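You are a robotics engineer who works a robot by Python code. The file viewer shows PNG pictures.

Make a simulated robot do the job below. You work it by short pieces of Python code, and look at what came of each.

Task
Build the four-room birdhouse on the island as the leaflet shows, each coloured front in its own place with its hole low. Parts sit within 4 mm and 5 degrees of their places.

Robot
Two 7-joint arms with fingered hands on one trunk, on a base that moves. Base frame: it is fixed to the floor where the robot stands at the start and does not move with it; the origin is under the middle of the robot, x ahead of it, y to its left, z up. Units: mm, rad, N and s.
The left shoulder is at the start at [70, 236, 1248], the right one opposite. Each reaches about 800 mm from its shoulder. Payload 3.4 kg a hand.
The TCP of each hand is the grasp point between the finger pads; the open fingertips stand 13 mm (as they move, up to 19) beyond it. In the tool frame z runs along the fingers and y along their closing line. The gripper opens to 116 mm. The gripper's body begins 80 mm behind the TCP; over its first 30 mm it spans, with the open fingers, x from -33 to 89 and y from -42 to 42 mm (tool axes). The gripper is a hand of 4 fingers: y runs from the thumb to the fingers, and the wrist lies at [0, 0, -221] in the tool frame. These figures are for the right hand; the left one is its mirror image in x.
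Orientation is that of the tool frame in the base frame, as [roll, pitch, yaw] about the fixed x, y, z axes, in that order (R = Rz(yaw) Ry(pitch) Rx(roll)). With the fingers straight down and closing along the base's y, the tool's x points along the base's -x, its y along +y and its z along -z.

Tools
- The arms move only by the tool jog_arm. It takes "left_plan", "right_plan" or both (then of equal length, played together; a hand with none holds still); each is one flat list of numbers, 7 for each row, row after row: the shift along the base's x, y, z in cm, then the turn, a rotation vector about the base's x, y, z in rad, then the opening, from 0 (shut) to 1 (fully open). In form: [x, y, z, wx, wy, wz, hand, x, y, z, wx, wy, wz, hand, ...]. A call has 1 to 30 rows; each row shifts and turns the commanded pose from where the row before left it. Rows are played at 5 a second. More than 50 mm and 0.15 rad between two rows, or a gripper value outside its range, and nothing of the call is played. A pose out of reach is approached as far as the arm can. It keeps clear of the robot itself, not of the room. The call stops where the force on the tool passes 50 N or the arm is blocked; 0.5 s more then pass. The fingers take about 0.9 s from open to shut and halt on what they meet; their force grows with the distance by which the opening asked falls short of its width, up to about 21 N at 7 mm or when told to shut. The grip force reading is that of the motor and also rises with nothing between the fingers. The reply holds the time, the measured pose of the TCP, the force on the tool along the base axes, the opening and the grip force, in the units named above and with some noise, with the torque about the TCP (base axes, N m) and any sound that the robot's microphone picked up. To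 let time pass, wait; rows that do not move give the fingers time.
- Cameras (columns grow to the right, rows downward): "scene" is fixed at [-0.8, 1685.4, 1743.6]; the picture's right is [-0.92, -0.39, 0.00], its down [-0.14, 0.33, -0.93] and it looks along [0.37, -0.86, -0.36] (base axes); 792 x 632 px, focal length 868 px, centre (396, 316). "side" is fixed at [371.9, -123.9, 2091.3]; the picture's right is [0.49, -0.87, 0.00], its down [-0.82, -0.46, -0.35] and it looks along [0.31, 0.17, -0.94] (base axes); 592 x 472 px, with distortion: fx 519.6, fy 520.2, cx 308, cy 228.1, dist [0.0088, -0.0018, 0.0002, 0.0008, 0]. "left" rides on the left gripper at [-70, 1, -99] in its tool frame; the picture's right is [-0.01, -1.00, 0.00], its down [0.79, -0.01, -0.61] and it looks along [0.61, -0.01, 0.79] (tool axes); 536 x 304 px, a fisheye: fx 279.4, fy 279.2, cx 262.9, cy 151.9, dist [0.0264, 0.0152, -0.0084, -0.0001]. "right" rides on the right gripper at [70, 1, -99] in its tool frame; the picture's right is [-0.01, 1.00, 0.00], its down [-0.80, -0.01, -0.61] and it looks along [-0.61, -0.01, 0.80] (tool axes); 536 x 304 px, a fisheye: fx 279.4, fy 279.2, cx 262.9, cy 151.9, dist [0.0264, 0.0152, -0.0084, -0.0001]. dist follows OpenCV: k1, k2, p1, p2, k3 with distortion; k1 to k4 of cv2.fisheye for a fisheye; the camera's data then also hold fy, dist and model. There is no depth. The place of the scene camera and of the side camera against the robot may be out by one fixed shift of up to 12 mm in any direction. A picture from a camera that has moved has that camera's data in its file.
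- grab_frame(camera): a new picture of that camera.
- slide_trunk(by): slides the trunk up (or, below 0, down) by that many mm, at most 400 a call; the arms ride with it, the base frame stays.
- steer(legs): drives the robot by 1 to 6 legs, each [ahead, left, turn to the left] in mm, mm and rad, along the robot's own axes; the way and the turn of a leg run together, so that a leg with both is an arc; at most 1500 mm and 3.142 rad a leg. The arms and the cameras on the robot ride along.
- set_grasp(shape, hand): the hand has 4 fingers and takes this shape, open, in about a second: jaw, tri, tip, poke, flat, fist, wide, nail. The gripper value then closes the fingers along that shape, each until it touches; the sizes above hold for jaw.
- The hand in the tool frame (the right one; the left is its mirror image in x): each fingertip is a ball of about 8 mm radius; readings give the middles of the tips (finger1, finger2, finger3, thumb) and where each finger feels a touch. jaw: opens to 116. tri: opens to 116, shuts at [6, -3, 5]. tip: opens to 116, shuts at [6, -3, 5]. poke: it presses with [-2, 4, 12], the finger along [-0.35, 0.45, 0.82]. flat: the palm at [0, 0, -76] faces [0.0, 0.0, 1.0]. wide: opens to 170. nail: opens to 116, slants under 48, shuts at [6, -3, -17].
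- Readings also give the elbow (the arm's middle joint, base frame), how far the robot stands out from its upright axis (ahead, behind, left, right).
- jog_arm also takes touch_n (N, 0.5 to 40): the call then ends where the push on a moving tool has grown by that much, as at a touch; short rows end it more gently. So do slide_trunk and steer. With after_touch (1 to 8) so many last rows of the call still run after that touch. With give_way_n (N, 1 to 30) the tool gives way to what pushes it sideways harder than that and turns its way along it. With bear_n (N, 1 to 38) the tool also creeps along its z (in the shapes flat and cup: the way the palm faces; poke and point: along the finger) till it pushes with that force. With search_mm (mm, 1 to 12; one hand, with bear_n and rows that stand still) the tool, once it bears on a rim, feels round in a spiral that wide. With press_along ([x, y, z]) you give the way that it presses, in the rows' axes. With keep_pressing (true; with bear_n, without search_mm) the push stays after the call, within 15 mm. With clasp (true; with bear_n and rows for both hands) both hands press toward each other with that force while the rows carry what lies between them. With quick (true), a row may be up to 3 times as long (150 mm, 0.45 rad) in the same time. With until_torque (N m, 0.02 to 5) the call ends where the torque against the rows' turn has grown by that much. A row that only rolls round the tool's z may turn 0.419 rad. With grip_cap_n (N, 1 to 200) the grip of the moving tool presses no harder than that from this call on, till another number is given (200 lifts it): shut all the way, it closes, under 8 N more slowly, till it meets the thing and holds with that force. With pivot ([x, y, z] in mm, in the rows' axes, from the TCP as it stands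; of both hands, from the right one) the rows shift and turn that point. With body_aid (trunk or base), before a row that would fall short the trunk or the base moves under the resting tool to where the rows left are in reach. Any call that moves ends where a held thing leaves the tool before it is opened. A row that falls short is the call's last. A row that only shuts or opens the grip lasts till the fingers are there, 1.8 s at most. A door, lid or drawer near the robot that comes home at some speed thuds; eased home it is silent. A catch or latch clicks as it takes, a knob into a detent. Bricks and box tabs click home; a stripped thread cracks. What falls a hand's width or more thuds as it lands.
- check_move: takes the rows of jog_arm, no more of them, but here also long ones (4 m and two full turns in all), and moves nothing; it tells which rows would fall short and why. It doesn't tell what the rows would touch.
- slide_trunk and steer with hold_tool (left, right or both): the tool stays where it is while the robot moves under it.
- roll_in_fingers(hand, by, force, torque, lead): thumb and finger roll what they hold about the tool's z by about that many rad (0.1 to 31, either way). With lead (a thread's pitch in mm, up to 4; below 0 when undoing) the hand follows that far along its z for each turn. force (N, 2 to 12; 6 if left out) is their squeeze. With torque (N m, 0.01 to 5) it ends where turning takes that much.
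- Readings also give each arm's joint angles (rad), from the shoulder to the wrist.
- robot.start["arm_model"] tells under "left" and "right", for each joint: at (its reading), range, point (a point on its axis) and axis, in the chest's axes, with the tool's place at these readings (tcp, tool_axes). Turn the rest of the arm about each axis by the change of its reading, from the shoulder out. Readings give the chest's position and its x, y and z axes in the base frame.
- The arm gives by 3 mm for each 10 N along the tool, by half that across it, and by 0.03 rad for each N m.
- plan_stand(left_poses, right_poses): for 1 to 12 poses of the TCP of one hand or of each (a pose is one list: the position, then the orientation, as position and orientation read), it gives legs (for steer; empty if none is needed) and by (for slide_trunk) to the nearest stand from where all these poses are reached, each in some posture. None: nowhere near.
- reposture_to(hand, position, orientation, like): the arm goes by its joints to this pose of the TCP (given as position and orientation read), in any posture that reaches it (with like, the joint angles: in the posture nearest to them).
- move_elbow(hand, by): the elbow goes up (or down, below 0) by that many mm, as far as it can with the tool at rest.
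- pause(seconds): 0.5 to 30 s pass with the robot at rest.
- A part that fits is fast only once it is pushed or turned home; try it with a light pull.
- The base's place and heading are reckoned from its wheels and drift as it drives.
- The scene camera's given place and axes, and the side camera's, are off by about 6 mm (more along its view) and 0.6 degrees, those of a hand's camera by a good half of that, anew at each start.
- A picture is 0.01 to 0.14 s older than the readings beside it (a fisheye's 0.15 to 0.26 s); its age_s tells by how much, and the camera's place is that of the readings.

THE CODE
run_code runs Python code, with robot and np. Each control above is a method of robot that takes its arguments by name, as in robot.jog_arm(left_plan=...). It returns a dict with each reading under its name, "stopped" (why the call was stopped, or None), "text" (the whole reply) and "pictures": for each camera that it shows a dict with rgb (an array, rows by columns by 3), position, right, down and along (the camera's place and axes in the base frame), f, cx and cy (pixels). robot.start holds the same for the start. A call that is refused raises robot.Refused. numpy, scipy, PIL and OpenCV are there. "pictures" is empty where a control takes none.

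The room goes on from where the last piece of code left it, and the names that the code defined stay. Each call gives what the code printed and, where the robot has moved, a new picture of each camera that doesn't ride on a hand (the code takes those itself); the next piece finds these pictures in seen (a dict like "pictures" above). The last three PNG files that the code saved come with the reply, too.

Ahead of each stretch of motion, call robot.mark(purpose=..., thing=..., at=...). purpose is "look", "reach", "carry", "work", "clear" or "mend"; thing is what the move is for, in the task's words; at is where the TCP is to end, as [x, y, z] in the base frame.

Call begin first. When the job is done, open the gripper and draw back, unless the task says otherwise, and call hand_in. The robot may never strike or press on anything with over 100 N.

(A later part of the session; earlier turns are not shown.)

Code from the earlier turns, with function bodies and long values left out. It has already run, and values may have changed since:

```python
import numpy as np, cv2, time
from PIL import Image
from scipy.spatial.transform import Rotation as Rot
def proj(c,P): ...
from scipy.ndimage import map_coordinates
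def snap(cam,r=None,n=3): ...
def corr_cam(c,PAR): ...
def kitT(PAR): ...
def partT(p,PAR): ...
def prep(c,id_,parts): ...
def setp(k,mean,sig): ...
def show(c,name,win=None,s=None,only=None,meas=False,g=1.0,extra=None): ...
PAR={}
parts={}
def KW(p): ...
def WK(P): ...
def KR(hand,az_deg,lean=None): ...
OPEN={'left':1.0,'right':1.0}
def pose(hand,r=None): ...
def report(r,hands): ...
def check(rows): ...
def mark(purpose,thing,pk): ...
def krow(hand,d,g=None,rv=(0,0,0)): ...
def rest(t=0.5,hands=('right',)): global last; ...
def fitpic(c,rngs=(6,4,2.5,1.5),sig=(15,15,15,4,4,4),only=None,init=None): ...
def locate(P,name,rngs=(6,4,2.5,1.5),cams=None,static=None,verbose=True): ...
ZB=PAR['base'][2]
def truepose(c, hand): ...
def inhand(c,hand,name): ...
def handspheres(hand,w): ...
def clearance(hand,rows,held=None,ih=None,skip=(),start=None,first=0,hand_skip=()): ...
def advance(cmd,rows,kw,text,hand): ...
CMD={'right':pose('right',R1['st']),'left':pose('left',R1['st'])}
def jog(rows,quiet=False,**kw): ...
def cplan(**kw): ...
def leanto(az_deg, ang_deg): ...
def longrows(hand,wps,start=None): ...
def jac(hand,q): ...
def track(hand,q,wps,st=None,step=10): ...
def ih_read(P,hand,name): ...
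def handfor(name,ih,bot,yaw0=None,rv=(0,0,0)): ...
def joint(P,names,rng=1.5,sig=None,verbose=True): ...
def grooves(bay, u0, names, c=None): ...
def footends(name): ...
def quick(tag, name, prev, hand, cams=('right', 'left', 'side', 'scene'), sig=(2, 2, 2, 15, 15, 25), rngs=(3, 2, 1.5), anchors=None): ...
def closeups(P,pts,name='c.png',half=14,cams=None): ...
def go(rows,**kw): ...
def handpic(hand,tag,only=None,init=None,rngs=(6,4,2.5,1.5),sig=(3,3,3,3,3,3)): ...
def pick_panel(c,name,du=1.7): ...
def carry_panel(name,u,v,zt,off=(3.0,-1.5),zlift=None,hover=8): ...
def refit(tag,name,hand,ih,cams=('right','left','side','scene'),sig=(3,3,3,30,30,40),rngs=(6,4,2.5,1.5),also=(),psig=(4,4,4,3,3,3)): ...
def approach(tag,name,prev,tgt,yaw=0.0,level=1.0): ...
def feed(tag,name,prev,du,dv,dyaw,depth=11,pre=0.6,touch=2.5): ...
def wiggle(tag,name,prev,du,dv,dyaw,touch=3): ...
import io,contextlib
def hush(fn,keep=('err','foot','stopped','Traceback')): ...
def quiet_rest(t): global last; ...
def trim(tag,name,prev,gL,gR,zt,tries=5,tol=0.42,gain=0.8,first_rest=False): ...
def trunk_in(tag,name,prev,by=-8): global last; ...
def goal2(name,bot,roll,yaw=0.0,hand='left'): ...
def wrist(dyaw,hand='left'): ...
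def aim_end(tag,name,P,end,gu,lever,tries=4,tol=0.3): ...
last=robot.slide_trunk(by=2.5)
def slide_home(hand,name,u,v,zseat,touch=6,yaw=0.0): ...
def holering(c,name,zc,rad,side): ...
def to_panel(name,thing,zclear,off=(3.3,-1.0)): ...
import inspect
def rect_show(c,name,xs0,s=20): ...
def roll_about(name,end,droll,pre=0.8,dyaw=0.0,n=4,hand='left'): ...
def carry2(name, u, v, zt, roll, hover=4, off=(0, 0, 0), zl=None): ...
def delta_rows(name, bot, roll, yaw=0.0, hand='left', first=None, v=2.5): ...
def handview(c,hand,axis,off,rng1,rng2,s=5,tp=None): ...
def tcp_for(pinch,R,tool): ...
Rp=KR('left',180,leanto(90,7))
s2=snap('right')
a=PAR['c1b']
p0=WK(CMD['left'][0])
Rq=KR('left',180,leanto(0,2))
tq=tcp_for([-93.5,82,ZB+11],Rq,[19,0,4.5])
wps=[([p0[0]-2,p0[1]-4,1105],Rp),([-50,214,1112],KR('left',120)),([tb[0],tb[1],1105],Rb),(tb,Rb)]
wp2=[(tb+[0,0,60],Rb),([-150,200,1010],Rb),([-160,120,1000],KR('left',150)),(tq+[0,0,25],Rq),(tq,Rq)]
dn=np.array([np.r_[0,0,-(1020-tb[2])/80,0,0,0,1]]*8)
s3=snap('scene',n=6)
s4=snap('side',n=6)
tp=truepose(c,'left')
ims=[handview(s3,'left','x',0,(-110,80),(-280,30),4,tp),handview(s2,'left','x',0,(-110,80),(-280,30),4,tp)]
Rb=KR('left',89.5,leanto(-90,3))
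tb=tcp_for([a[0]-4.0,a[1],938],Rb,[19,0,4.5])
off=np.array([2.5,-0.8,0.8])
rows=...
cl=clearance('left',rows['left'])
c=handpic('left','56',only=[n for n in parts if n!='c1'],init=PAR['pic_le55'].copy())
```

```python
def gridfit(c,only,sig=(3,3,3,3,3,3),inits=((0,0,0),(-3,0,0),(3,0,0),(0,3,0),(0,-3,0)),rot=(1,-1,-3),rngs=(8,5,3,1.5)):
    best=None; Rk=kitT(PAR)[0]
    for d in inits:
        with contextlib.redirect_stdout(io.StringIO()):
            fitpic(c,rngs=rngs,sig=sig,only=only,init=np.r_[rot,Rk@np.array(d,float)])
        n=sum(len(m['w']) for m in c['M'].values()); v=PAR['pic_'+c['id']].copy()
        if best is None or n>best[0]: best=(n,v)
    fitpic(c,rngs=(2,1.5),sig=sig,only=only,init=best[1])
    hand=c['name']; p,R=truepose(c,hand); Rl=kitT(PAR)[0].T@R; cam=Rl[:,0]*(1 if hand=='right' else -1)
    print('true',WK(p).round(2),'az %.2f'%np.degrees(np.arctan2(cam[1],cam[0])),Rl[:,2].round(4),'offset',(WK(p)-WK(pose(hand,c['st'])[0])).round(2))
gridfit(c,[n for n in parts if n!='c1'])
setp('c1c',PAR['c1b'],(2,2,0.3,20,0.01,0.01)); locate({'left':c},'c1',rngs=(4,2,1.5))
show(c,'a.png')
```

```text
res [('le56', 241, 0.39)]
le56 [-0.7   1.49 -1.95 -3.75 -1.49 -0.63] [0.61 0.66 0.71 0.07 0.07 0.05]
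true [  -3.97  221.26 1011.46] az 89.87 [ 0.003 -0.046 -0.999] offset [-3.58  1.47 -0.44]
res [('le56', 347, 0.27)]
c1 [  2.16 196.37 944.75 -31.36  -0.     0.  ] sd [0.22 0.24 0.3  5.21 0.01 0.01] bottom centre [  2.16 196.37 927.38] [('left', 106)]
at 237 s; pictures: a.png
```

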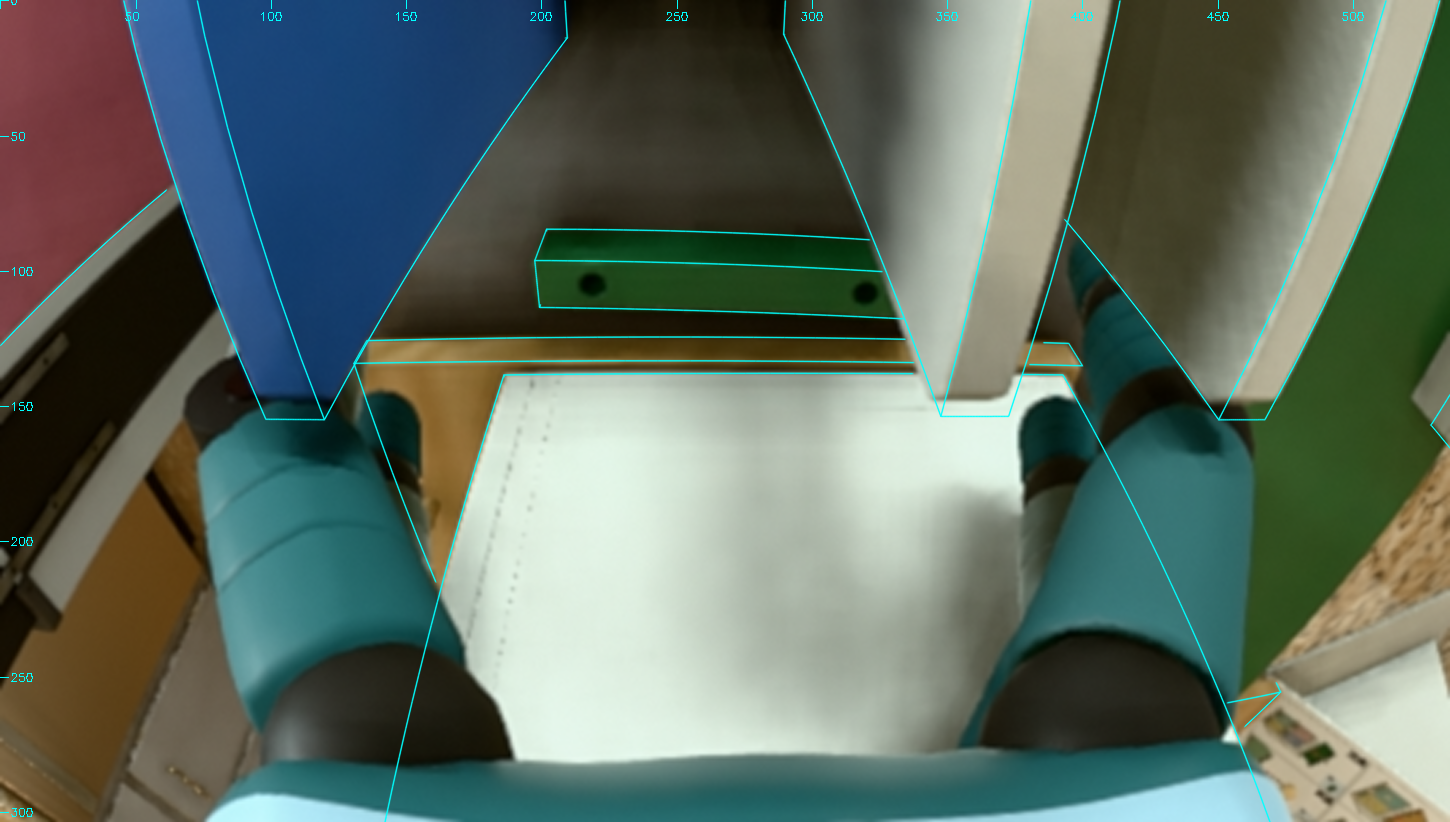

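```python
a=PAR['c1c']; tb=tcp_for([a[0]-4.0,a[1],938],Rb,[19,0,4.5]); d=tb-WK(truepose(c,'left')[0]); print(d)
rows=np.array([krow('left',[d[0]/3,d[1]/3,-4.5])]*3+[krow('left',[0,0,(d[2]+13.5)/12])]*12)
r=jog({'left':rows},touch_n=3,quiet=True); print(r['stopped']); rest(hands=('left',))
c=handpic('left','57',only=[n for n in parts if n!='c1'],init=PAR['pic_le56'].copy())
show(c,'a.png')
```

```text
[  2.3    -5.682 -69.96 ]
None
t 241.9 stopped None
left kit [  2.22 213.75 941.4 ] az 89.73 z-axis [0.0034, -0.045, -0.999] F [-0.2 -0.2  0.6] T [ 0.02 -0.02  0.01] w 115.9 gf 0.0 q [1.194, 0.796, -1.916, 1.682, -1.932, 0.969, 1.031]
  | left_fingertips: [[-18.7, 66.2, 4.1], [18.7, 66.3, 3.9], [19.4, -65.6, 4.8], [-18.2, -66.0, 4.8]]
  | left_touch: [[-18.7, 65.7, 11.9], -, -, [-18.7, -65.9, 12.0]]
res [('le57', 116, 0.13)]
le57 [ 0.66 -0.09 -1.97 -1.76 -1.35 -0.61] [1.84 2.25 1.85 0.16 0.25 0.23]
true [  0.44 215.23 940.94] az 89.82 [ 0.002 -0.044 -0.999] offset [-1.79  1.48 -0.46]
at 242 s; pictures: scene, side, a.png
```

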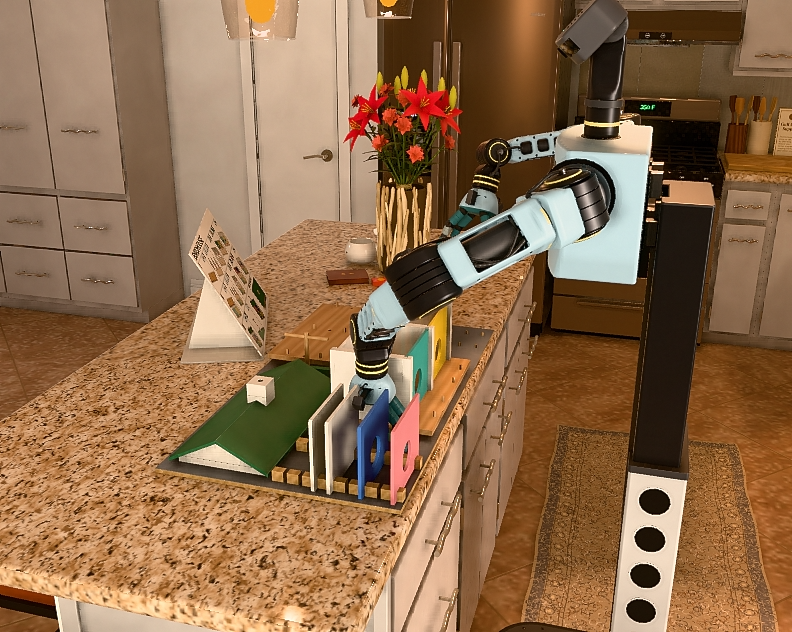

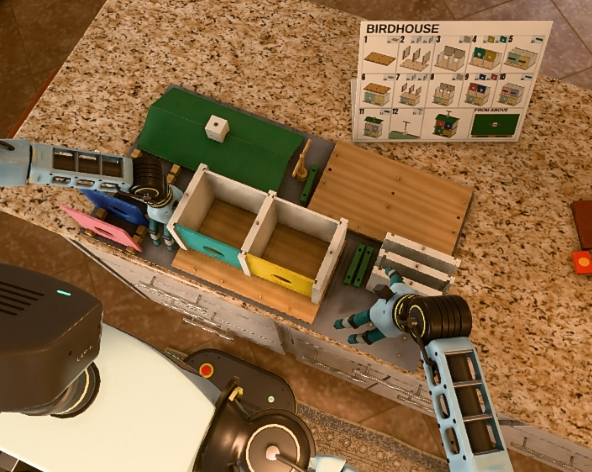

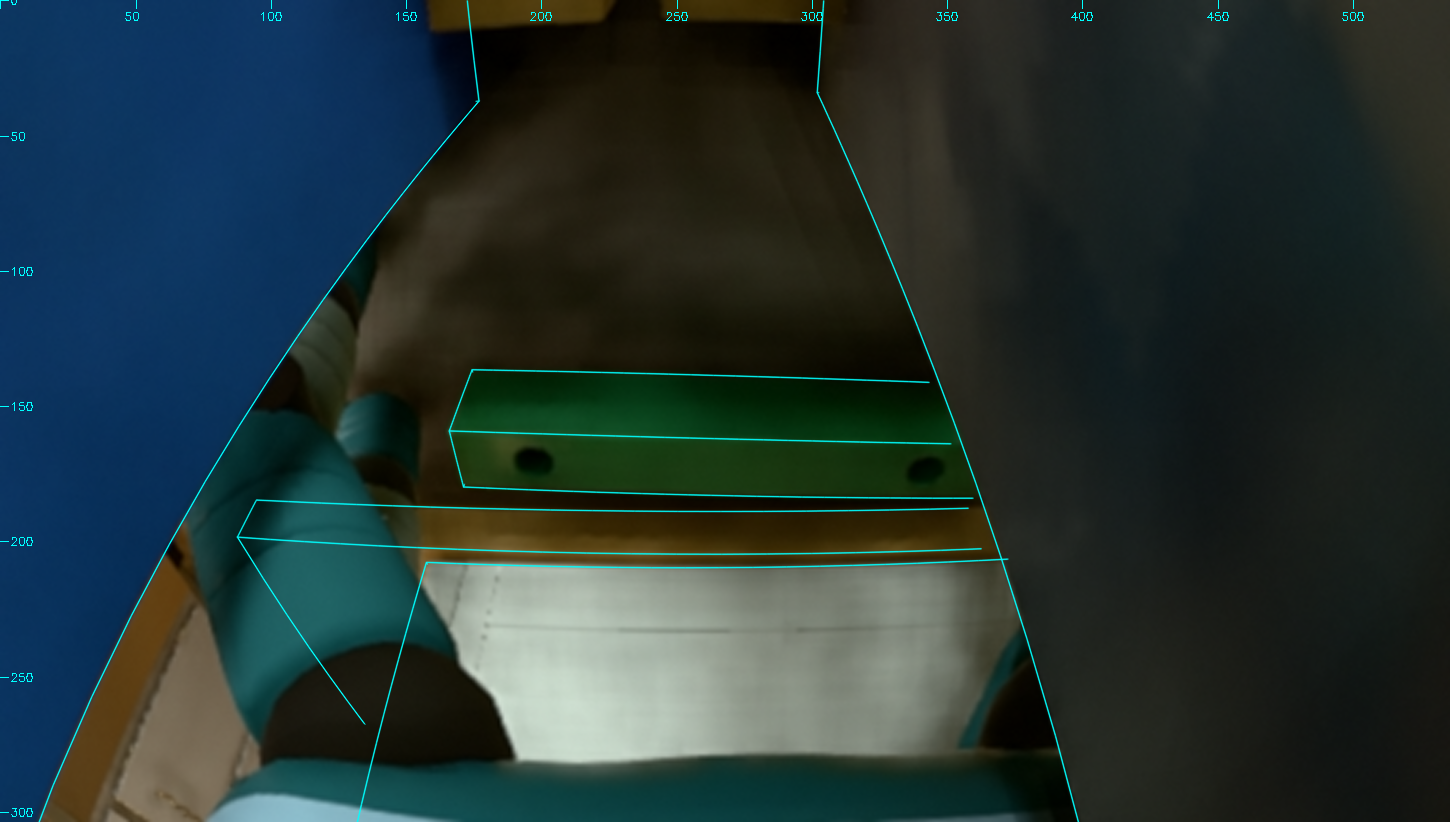

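```python
r=jog({'left':np.array([krow('left',[0,0,1.0],106/116),krow('left',[0,0,0],91/116),krow('left',[0,0,0],91/116)])},quiet=True); rest(hands=('left',))
c=handpic('left','58',only=[n for n in parts if n!='c1'],init=PAR['pic_le57'].copy())
setp('c1d',PAR['c1c'],(2,1,0.3,20,10,10)); parts['c1']=dict(parts['c1'],pose='c1d'); c['parts']['c1']=parts['c1']
locate({'left':c},'c1',rngs=(4,2,1.5)); ih=inhand(c,'left','c1'); print(ih[0].round(3),ih[1].round(2))
show(c,'a.png')
```

```text
t 243.6 stopped None
left kit [  1.16 213.27 947.2 ] az 89.85 z-axis [-0.0047, -0.038, -0.9993] F [-4.1 -0.3 12.6] T [0.27 0.35 0.09] w 100.0 gf 20.6 q [1.203, 0.792, -1.913, 1.682, -1.916, 0.99, 1.028]
  | left_fingertips: [[-19.2, 35.4, 9.6], [18.7, 55.6, 7.4], [19.4, -55.5, 7.2], [-18.0, -37.4, 8.6]]
  | left_touch: [[-23.1, 39.4, 16.8], [19.6, 50.1, -3.8], [18.1, -50.7, -2.6], [-23.0, -42.5, 18.0]]
res [('le58', 102, 0.12)]
le58 [-0.38  1.93 -2.2   0.15 -0.67 -0.95] [1.79 2.11 2.02 0.15 0.25 0.23]
true [  1.52 214.37 947.54] az 90.01 [-0.004 -0.038 -0.999] offset [0.36 1.1  0.34]
res [('le58', 104, 0.13)]
c1 [  2.06 195.75 944.8  -40.22  -0.52  -2.18] sd [ 2.    0.69  0.29 17.57  9.98  9.72] bottom centre [  2.09 195.74 927.44] [('left', 2)]
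[[ 0.041 -0.998  0.038]
 [-0.999 -0.04   0.007]
 [-0.005 -0.038 -0.999]] [18.5  -0.54  3.44]
at 244 s; pictures: scene, side, a.png
```

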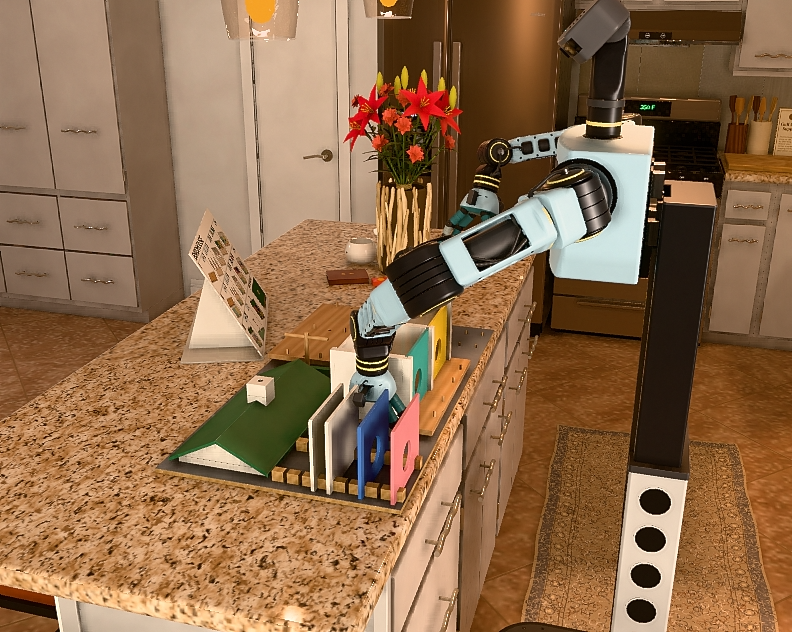

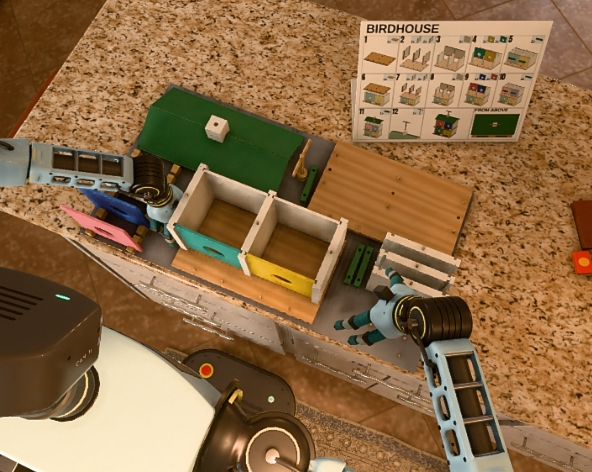

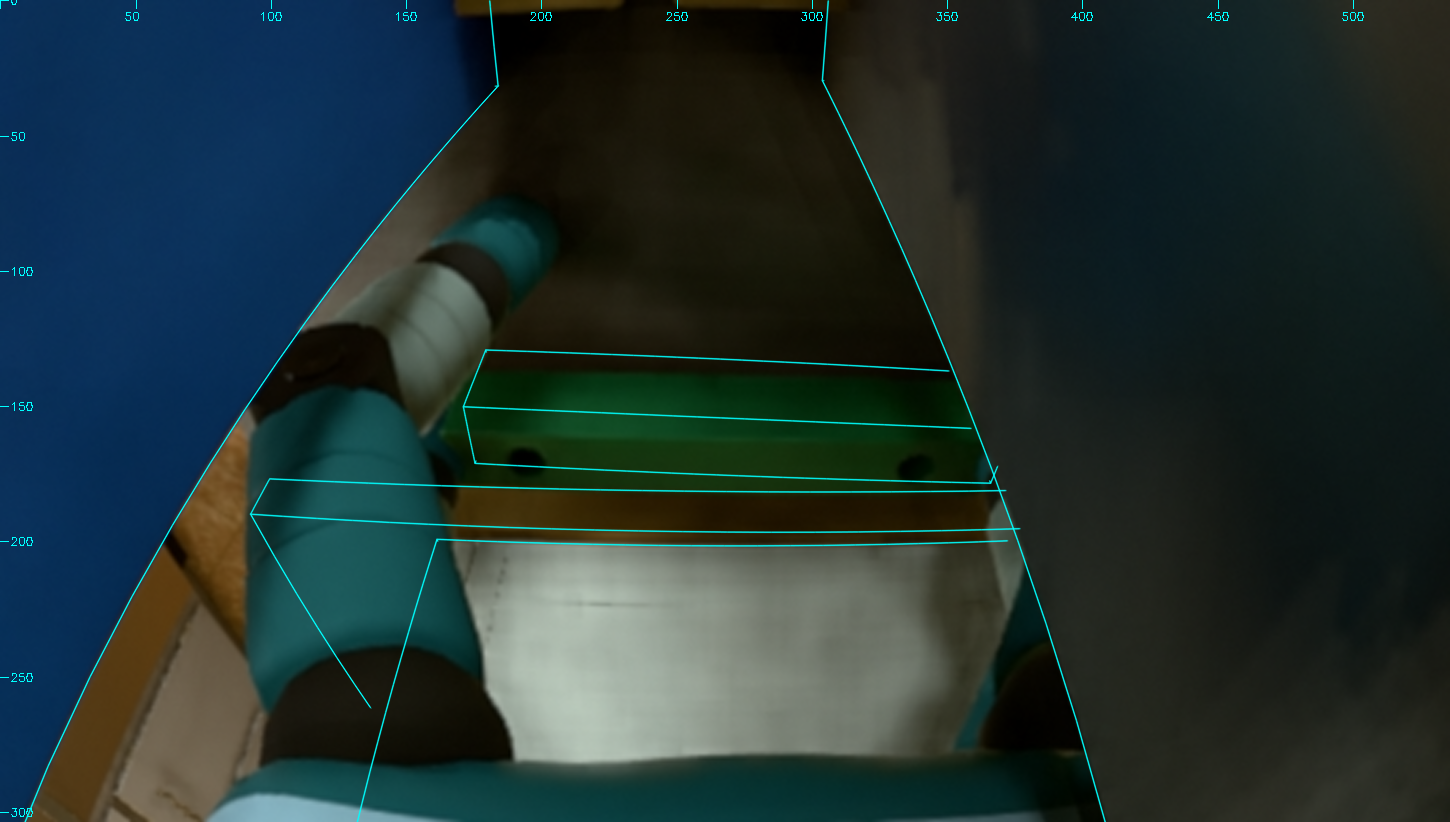

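```python
mark('carry','green perch',[-112,82,962])
rows=np.array([krow('left',[0,0,8])]*2+[krow('left',[0,0,14])]*3+[krow('left',[0,0,8])])
r=jog({'left':rows},quiet=True); rest(hands=('left',))
c=snap('left'); prep(c,'le59',parts); gridfit(c,[n for n in parts if n!='c1'],inits=((-2,1,0),(0,1,0)))
parts['c1']=dict(parts['c1'],edges=range(12))
ih=(np.array([[0,-1,0],[-1,0,0],[0,0,-1.]]),np.array([18.5,0,-2.5]))
def heldfit(c,name,ih,sig=(2,2,2,30,60,30),rngs=(6,4,2.5,1.5)):
    hand=c['name']; p,R=truepose(c,hand); Rw=R@ih[0]; tw=R@ih[1]+p
    Rl=kitT(PAR)[0].T@Rw@Rot.from_euler('z',-(parts[name].get('yaw0') or 0)).as_matrix(); rv=Rot.from_matrix(Rl).as_rotvec()*1e3
    key=name+'_'+c['id']; setp(key,np.r_[WK(tw),rv[2],rv[0],rv[1]],sig); parts[name]=dict(parts[name],pose=key); c['parts'][name]=parts[name]
    locate({hand:c},name,rngs=rngs); o=inhand(c,hand,name); print('in hand',o[0].round(3).tolist(),o[1].round(2)); return o
ih1=heldfit(c,'c1',ih)
show(c,'a.png')
```

```text
t 245.2 stopped None
left kit [  0.58 214.34 952.4 ] az 89.39 z-axis [0.0001, -0.05, -0.9988] F [-0.3  0.3  0. ] T [ 0.02 -0.02  0.  ] w 90.4 gf 0.1 q [1.206, 0.815, -1.902, 1.71, -1.925, 0.991, 1.025]
  | left_fingertips: [[-18.4, 53.2, 4.7], [19.2, 56.2, 3.4], [18.5, -55.6, 2.6], [-17.8, -54.1, 4.5]]
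  | left_touch: [-, [18.3, 49.3, -4.8], [17.8, -50.5, -3.8], -]
res [('le59', 82, 0.09)]
le59 [-0.56 -1.14 -0.87 -0.78 -1.05 -1.16] [1.82 2.19 2.1  0.16 0.27 0.26]
true [ -0.34 215.84 952.65] az 89.39 [-0.001 -0.051 -0.999] offset [-0.92  1.49  0.25]
res [('le59', 174, 0.09)]
c1 [ -0.6  196.1  958.45 -18.72  35.63 -12.32] sd [ 0.69  0.87  0.93 18.28 14.53 18.41] bottom centre [ -0.38 196.72 941.09] [('left', 92)]
in hand [[0.009, -0.996, 0.086], [-1.0, -0.008, 0.013], [-0.012, -0.087, -0.996]] [20.    0.05 -4.83]
at 245 s; pictures: scene, side, a.png
```

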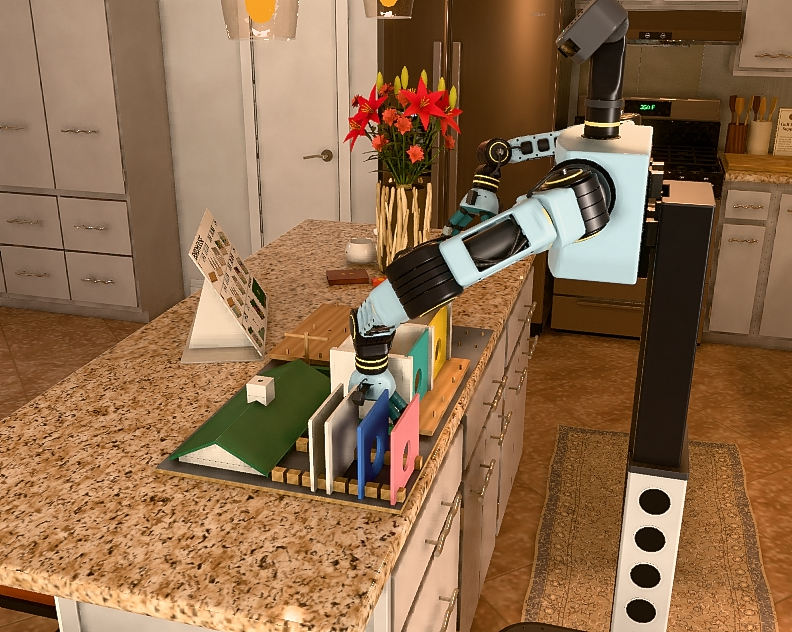

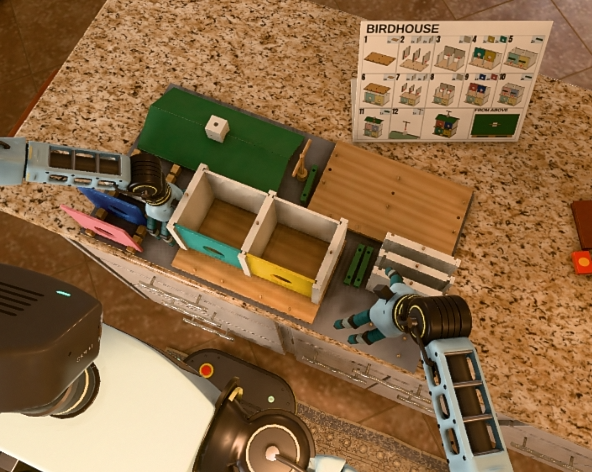

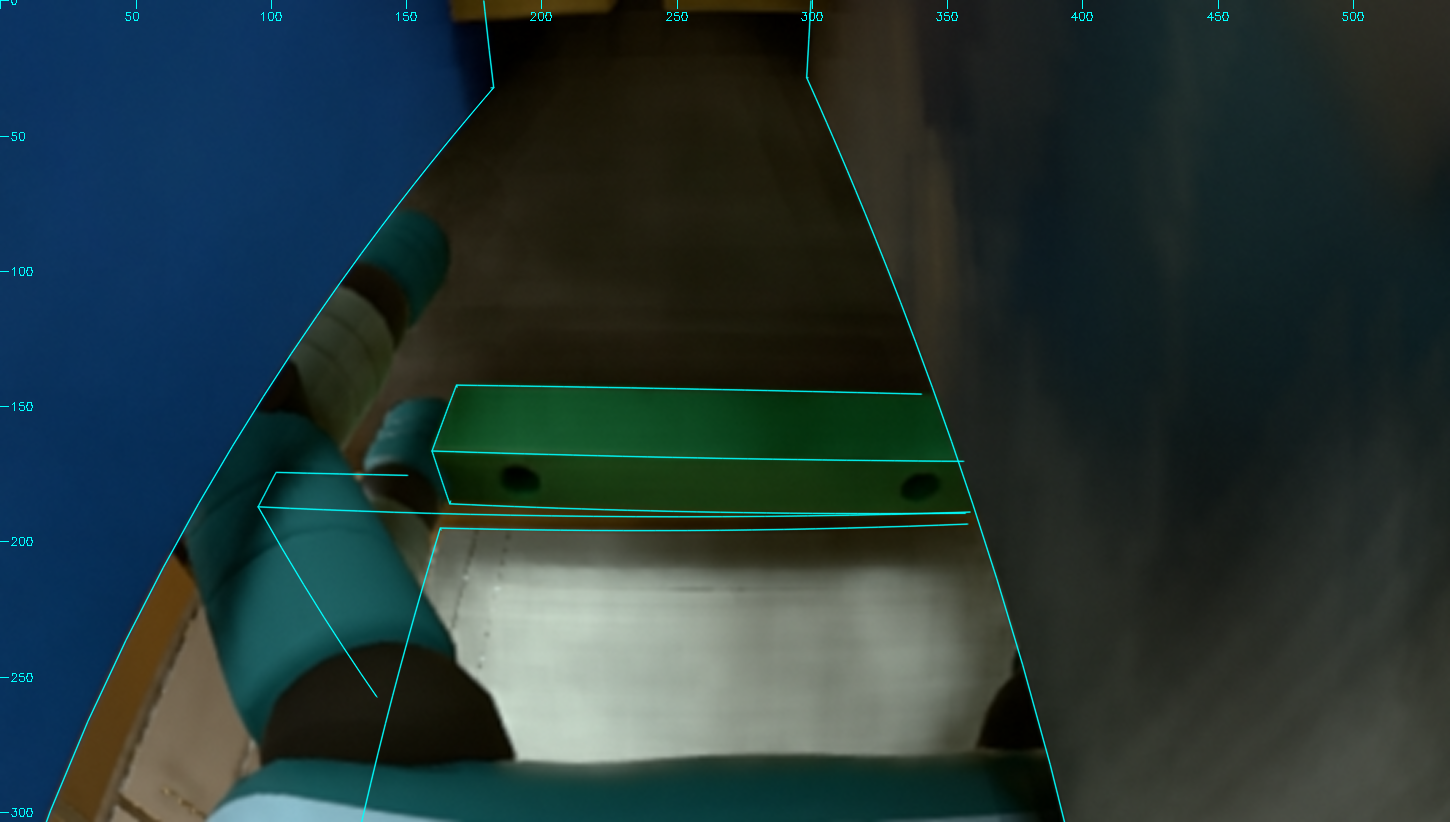

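```python
print(r['stopped']); print(r['text'][:700]); print(OPEN, WK(CMD['left'][0]))
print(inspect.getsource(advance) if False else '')
```

```text
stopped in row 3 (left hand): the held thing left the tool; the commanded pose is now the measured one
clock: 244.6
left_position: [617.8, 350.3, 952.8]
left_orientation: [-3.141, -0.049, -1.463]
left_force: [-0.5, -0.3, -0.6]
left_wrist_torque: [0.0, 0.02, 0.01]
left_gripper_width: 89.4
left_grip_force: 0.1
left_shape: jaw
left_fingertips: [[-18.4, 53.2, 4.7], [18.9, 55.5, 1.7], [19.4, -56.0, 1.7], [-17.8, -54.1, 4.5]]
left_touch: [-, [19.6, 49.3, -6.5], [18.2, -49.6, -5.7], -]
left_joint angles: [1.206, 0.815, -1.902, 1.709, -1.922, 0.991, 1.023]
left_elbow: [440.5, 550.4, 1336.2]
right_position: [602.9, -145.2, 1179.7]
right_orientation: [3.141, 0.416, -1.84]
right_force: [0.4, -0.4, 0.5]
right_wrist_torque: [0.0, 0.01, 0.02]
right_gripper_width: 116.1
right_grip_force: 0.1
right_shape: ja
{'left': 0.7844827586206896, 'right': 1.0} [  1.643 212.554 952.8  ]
at 245 s; pictures: none, as the robot has not moved
```

```python
CMD['left']=pose('left')
r=jog({'left':np.array([krow('left',[0,0,3],83/116)])},quiet=True); report(r,['left'])
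rows=np.array([krow('left',[0,0,10])]+[krow('left',[0,0,14])]*2+[krow('left',[0,0,10])])
r=jog({'left':rows},quiet=True); print(r['stopped']); rest(hands=('left',))
c=snap('left'); prep(c,'le60',parts); gridfit(c,[n for n in parts if n!='c1'],inits=((-2,1,0),(0,1,0)))
ih1=heldfit(c,'c1',ih1)
show(c,'a.png')
```

```text
t 246.1 stopped None
left kit [  2.13 214.66 956.  ] az 89.39 z-axis [0.0001, -0.05, -0.9988] F [ 0.7 -0.5 -0.6] T [-0.01  0.01  0.05] w 84.0 gf 0.0 q [1.211, 0.82, -1.901, 1.721, -1.923, 0.998, 1.025]
  | left_fingertips: [[-18.6, 44.3, 5.7], [18.9, 56.1, 4.1], [19.7, -56.0, 3.4], [-18.2, -47.4, 4.9]]
  | left_touch: [-, [19.0, 49.8, -1.3], [17.7, -50.2, -3.3], -]
  | left joints allow a turn about the tool's z of: [4.014, -2.094]
None
t 248.0 stopped None
left kit [   0.52  213.85 1002.  ] az 89.39 z-axis [0.0001, -0.05, -0.9988] F [-0.1  0.1 -0.2] T [-0.03 -0.01 -0.03] w 84.9 gf 0.1 q [1.29, 0.89, -1.859, 1.847, -1.881, 1.1, 1.037]
  | left_fingertips: [[-19.1, 49.0, 4.8], [19.5, 54.3, 3.3], [18.9, -55.1, 4.4], [-17.5, -48.8, 5.5]]
  | left_touch: [-, [19.4, 49.4, 0.3], [17.7, -49.5, -2.2], -]
res [('le60', 138, 0.5)]
le60 [20.35 -2.14 -9.12 -2.27  0.63  0.03] [0.65 0.8  0.73 0.07 0.07 0.05]
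true [  -2.08  215.34 1000.87] az 89.73 [-0.007 -0.03  -1.   ] offset [-2.6   1.5  -1.13]
res [('le60', 233, 0.28)]
c1 [  -2.19  194.39 1005.33  -13.79   56.43   -4.23] sd [ 2.    0.52  0.56 15.32 12.62 16.65] bottom centre [ -2.12 195.37 987.99] [('left', 95)]
in hand [[0.009, -0.996, 0.086], [-1.0, -0.008, 0.011], [-0.01, -0.086, -0.996]] [21.07  0.05 -3.83]
at 248 s; pictures: scene, side, a.png
```

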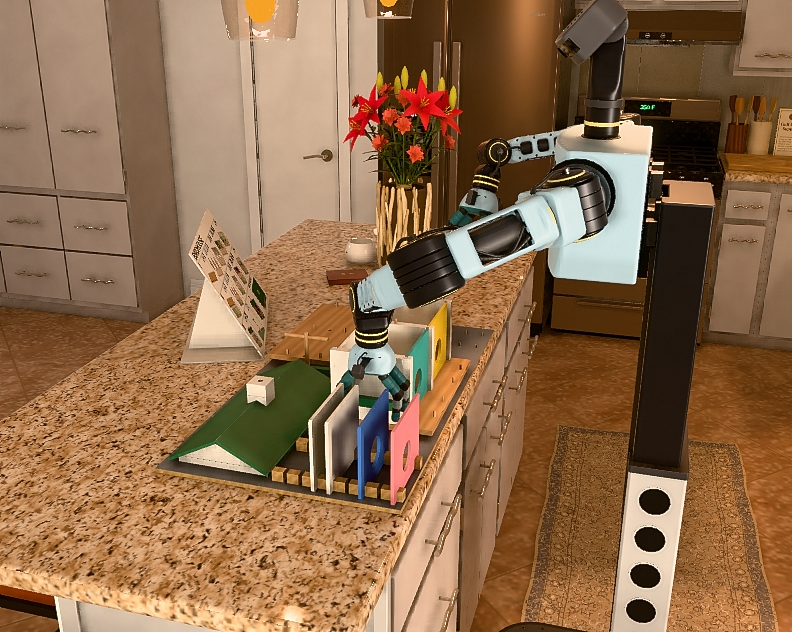

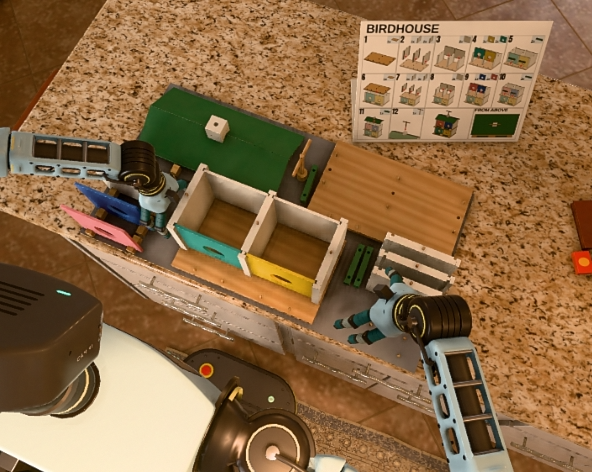

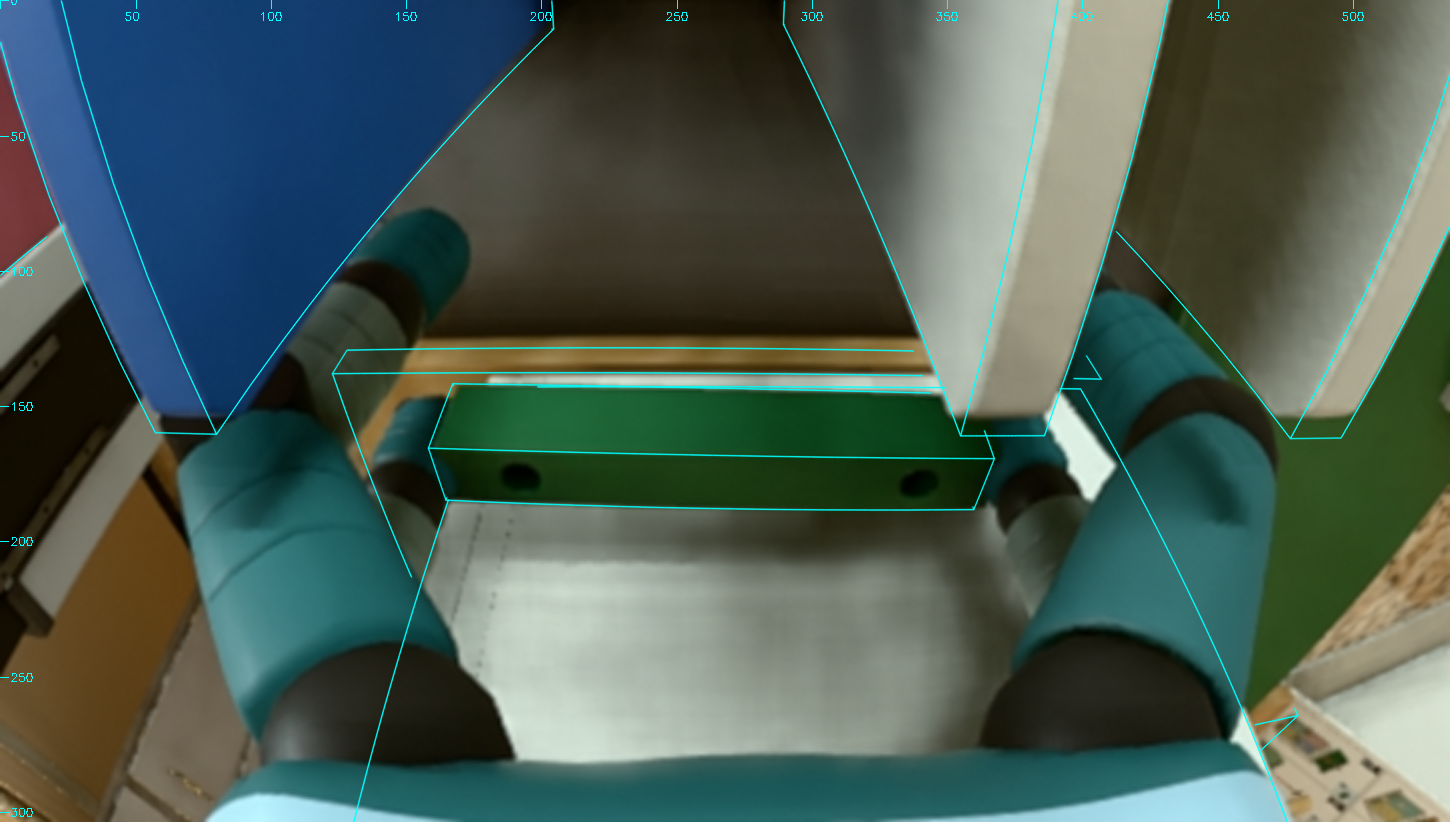

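```python
ih=(ih1[0],np.array([20.3,0,-4.0]))
parts['c1']=dict(parts['c1'],yaw0=np.pi/2)
pg,Rg=handfor('c1',ih,[-93.5,82,970]); pk=WK(pg); print(pk,(kitT(PAR)[0].T@Rg).round(3))
p0=WK(CMD['left'][0])
rows=cplan(v=36,blend=[30,40,20],left=[(KW([-125,211,1004]),None),(KW([-158,160,1004]),KR('left',112)),(KW([-140,84,1000]),Rg),(pg+kitT(PAR)[0]@[1.5,-1,0],None)])
cl=clearance('left',rows['left'],'c1',ih); print(len(rows['left']),cl); print(check(rows).split('\n')[0])
wps=[([-125,211,1004],CMD['left'][1]),([-158,160,1004],KR('left',112)),([-140,84,1000],Rg),(pk,Rg),(pk-[0,0,23],Rg)]
print(track('left',last['left_joint angles'],wps)); print(check(longrows('left',wps)).split('\n')[0])
```

```text
[-113.379   81.77   981.636] [[ 0.996  0.008  0.086]
 [ 0.009 -1.    -0.01 ]
 [ 0.086  0.011 -0.996]]
18 [('hand-w5', 7.8, 3), ('hand-p5', 9.0, 0), ('held-w5', 9.4, 3), ('hand-p7', 10.3, 2), ('hand-p3', 10.4, 0), ('hand-p2', 11.2, 0), ('hand-p6', 16.1, 17), ('hand-base', 21.5, 17), ('held-base', 21.8, 17), ('held-p6', 21.9, 3)]
every row is in reach
(array([ 0.448,  0.55 , -1.299,  2.002, -2.648,  1.552,  2.886]), np.float64(0.0))
every row is in reach
at 248 s; pictures: scene, side
```

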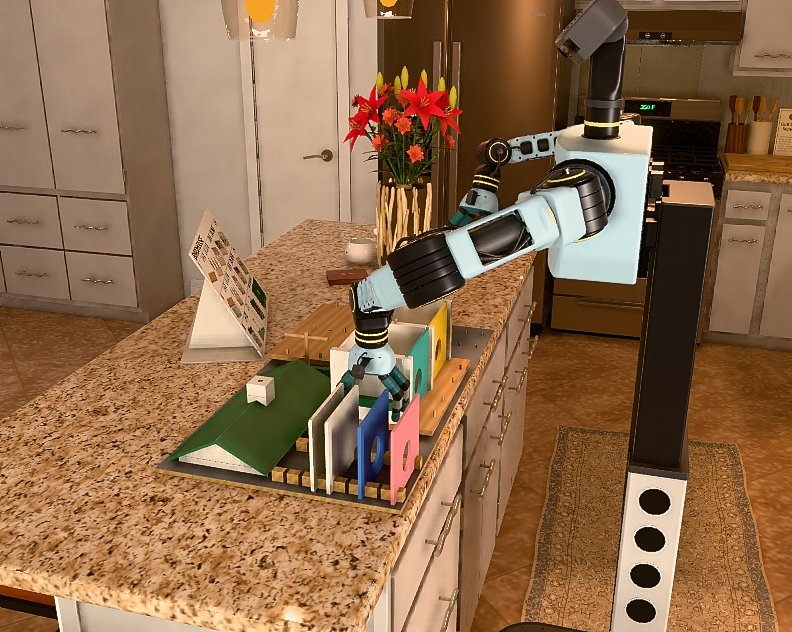

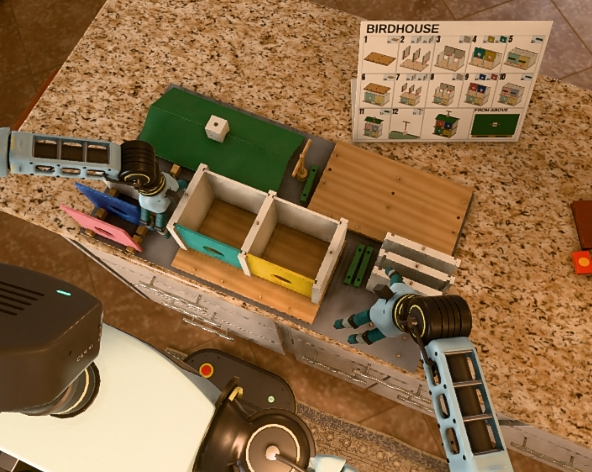

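```python
rows=cplan(v=34,w=0.11,blend=[30,40,20],left=[(KW([-127,212,1004]),None),(KW([-160,160,1004]),KR('left',112)),(KW([-142,84,1002]),Rg),(pg+kitT(PAR)[0]@[1.5,-1,0],None)])
print(len(rows['left']))
r=go(rows); rest(hands=('left',))
P=refit('61','c1','left',ih,sig=(3,3,3,30,40,60))
show(P['left'],'a.png'); show(P['right'],'b.png',(310,100,390,180),10)
```

```text
21
t 252.9 stopped None
left kit [-111.31   78.93  980.2 ] az -179.51 z-axis [0.085, -0.0089, -0.9963] F [-0.2  0.1 -0.1] T [-0.01  0.04 -0.01] w 84.9 gf 0.1 q [0.559, 0.569, -1.365, 2.053, -2.564, 1.576, 2.953]
  | left_fingertips: [[-19.1, 49.0, 4.8], [19.3, 54.0, 4.3], [18.7, -53.4, 4.4], [-17.5, -48.8, 5.5]]
  | left_touch: [-, [18.5, 49.9, 1.4], [17.5, -50.0, 1.3], -]
  | left joints allow a turn about the tool's z of: [6.283, -0.349]
t 253.4 stopped None
left kit [-111.37   78.43  980.  ] az -179.57 z-axis [0.082, -0.006, -0.9966] F [ 0.3 -0.   0.3] T [ 0.01  0.01 -0.03] w 84.9 gf 0.1 q [0.559, 0.565, -1.365, 2.051, -2.562, 1.58, 2.955]
  | left_fingertips: [[-19.1, 49.0, 4.8], [19.3, 54.0, 4.3], [18.7, -53.4, 4.4], [-17.5, -48.8, 5.5]]
  | left_touch: [-, [19.2, 49.7, 1.0], [17.6, -49.3, 0.9], -]
res [('ri61', 769, 0.22)]
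ri61 [ 1.09  1.92 -0.18  0.21 -0.64 -0.87] [0.36 0.46 0.46 0.18 0.15 0.14]
res [('le61', 146, 0.2)]
le61 [-2.45  3.43 -4.63 -1.89 -3.09 -2.17] [2.72 2.61 0.99 0.76 0.45 0.61]
guess [-94.98  77.16 985.45   4.34   3.94   1.81]
res [('ri61', 775, 0.22), ('le61', 229, 0.21), ('si61', 3, 0.24), ('sc61', 7, 2.63)]
c1 [ -97.38   71.95  990.88 -147.33 -123.67   18.59] sd [ 0.44  0.5   0.55 10.78 10.61 10.46] bottom centre [-97.71  69.8  973.65] [('right', 6), ('left', 83), ('side', 3), ('scene', 7)]
foot [[-90.42, 118.88, 967.41], [-104.99, 20.73, 979.88]]
at 253 s; pictures: scene, side, a.png, b.png
```

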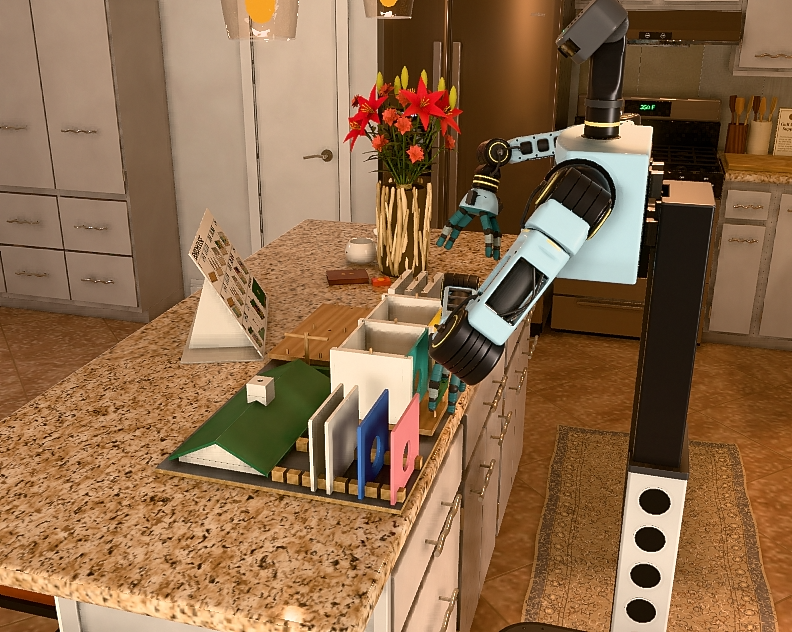

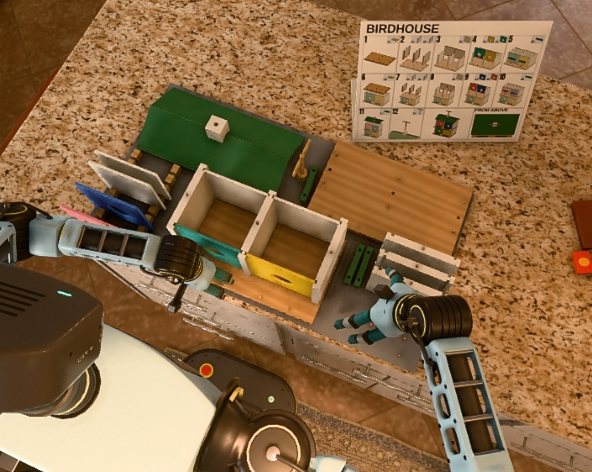

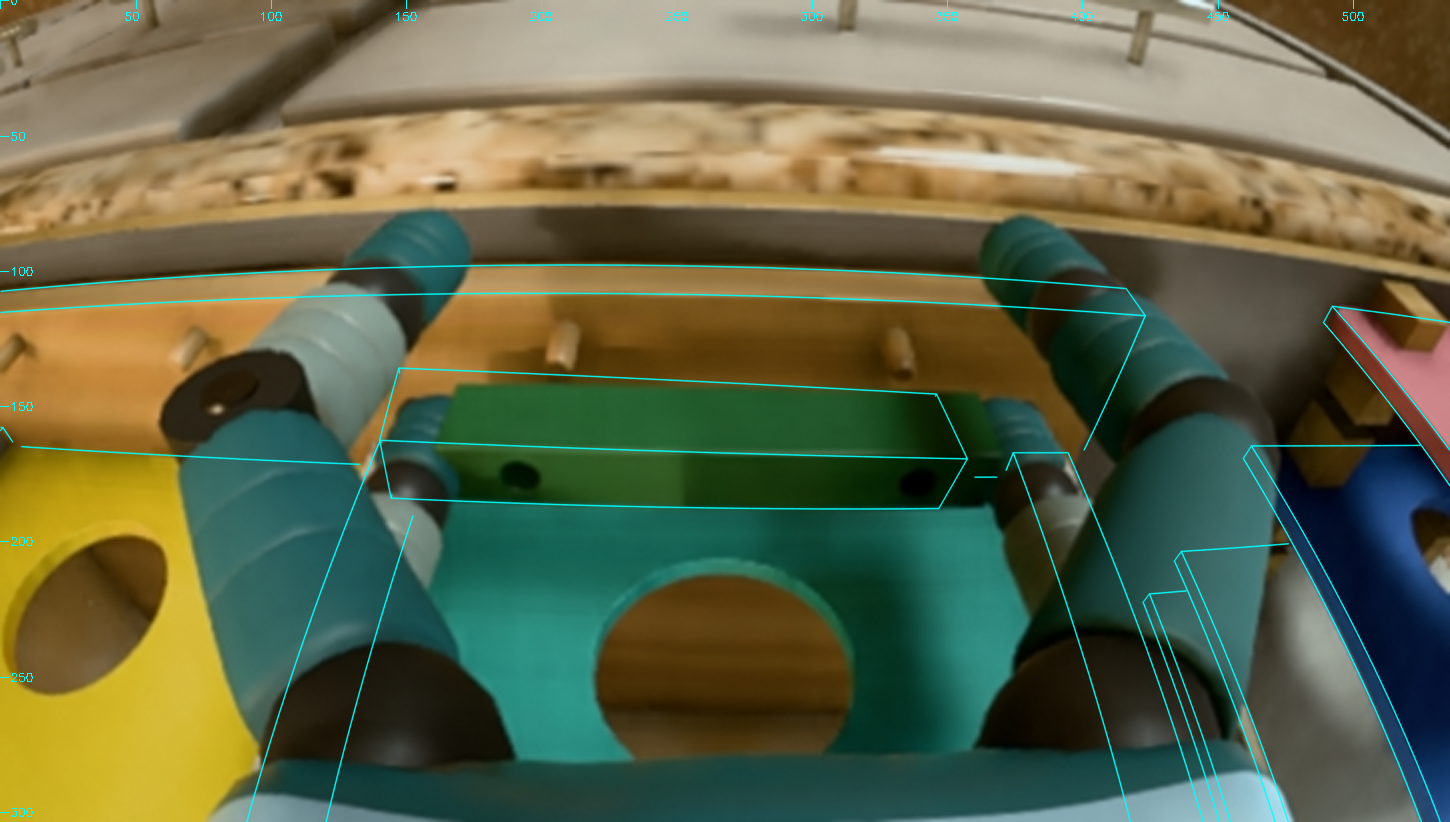

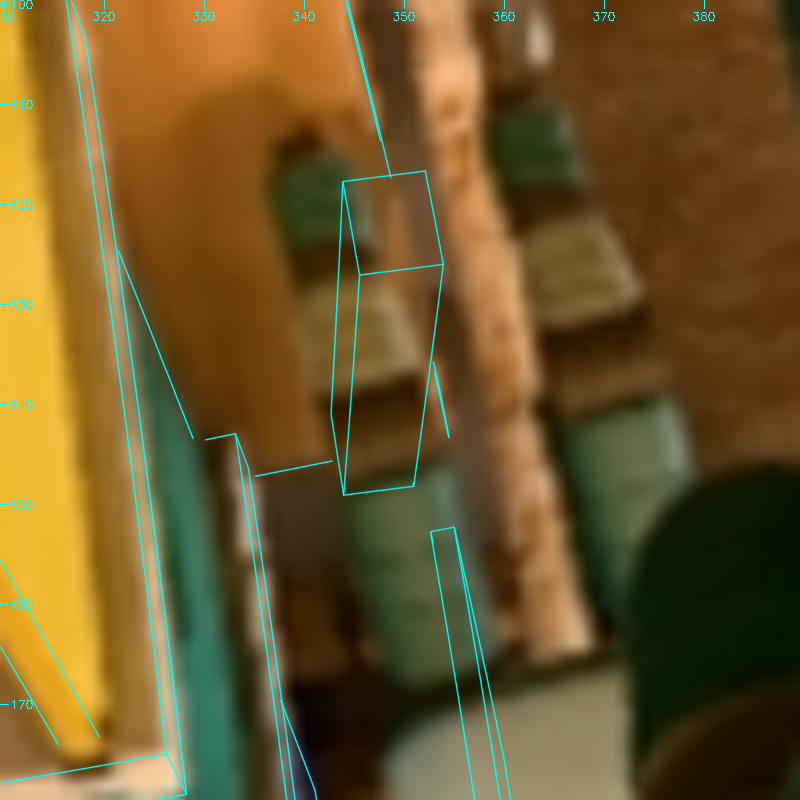

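```python
c=P['left']; c['M'].pop('c1',None)
gridfit(c,[n for n in parts if n!='c1'],inits=((-2,-2,-1),(0,0,0)))
ih1=heldfit(c,'c1',ih,sig=(1.5,1.5,1.5,20,20,40),rngs=(4,2.5,1.5))
def ring(cen,r,z,n=24):
    t=np.linspace(0,2*np.pi,n+1); return np.array([KW([cen[0]+r*np.cos(a),cen[1]+r*np.sin(a),z]) for a in t])
def drawon(c,win,s,curves,g=1.0):
    cc=corr_cam(c,PAR); x0,y0,x1,y1=win
    xs=x0+np.arange((x1-x0)*s)/s; ys=y0+np.arange((y1-y0)*s)/s; X,Y=np.meshgrid(xs,ys)
    im=np.stack([map_coordinates(c['rgb'][...,k].astype(float),[Y,X],order=3,mode='nearest') for k in range(3)],-1)
    im=(np.clip(im/255,0,1)**g*255).astype(np.uint8).copy()
    for cu in curves:
        uv=(proj(cc,np.asarray(cu))-[x0,y0])*s
        cv2.polylines(im,[np.round(uv*16).astype(np.int32)],False,(0,255,255),1,cv2.LINE_AA,4)
    for x in range(int(np.ceil(x0/10)*10),x1,10): cv2.putText(im,str(x),(int((x-x0)*s)+2,12),0,0.4,(255,255,0),1); im[:6,int((x-x0)*s)]=(255,255,0)
    for y in range(int(np.ceil(y0/10)*10),y1,10): cv2.putText(im,str(y),(8,int((y-y0)*s)+4),0,0.4,(255,255,0),1); im[int((y-y0)*s),:6]=(255,255,0)
    return im
def dowelrings(cens,z0,h=10): return [ring(ce,3,z) for ce in cens for z in (z0,z0+h-1.5)]+[ring(ce,1.5,z0+h) for ce in cens]
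def holerings(name,offs,r=3.5,z=0):
    R,t=partT(parts[name],PAR); tt=np.linspace(0,2*np.pi,25)
    return [np.array([R@[o[0]+r*np.cos(a),o[1]+r*np.sin(a),z]+t for a in tt]) for o in offs]
cv=dowelrings([(-93.5,47),(-93.5,117),(-93.5,-47)],ZB)+holerings('c1',[(35,0),(-35,0)])
Image.fromarray(np.hstack([drawon(c,(180,110,230,190),12,cv,0.7),drawon(c,(310,110,360,190),12,cv,0.7)])).save('b.png')
show(c,'a.png')
```

```text
res [('le61', 159, 0.23)]
le61 [-0.7   2.74 -4.52 -1.65 -2.75 -2.37] [2.23 2.12 0.92 0.66 0.37 0.57]
true [-114.92   77.02  979.98] az -179.27 [ 0.083 -0.006 -0.997] offset [-3.55 -1.41 -0.02]
res [('le61', 197, 0.25)]
c1 [-93.72  75.78 986.09  -3.38  17.18 151.86] sd [ 0.91  0.72  0.91 15.45 12.18 15.12] bottom centre [-96.35  76.08 968.93] [('left', 38)]
in hand [[0.019, -0.972, 0.232], [-1.0, -0.013, 0.027], [-0.023, -0.233, -0.972]] [21.6   1.65 -4.37]
at 253 s; pictures: b.png, a.png
```

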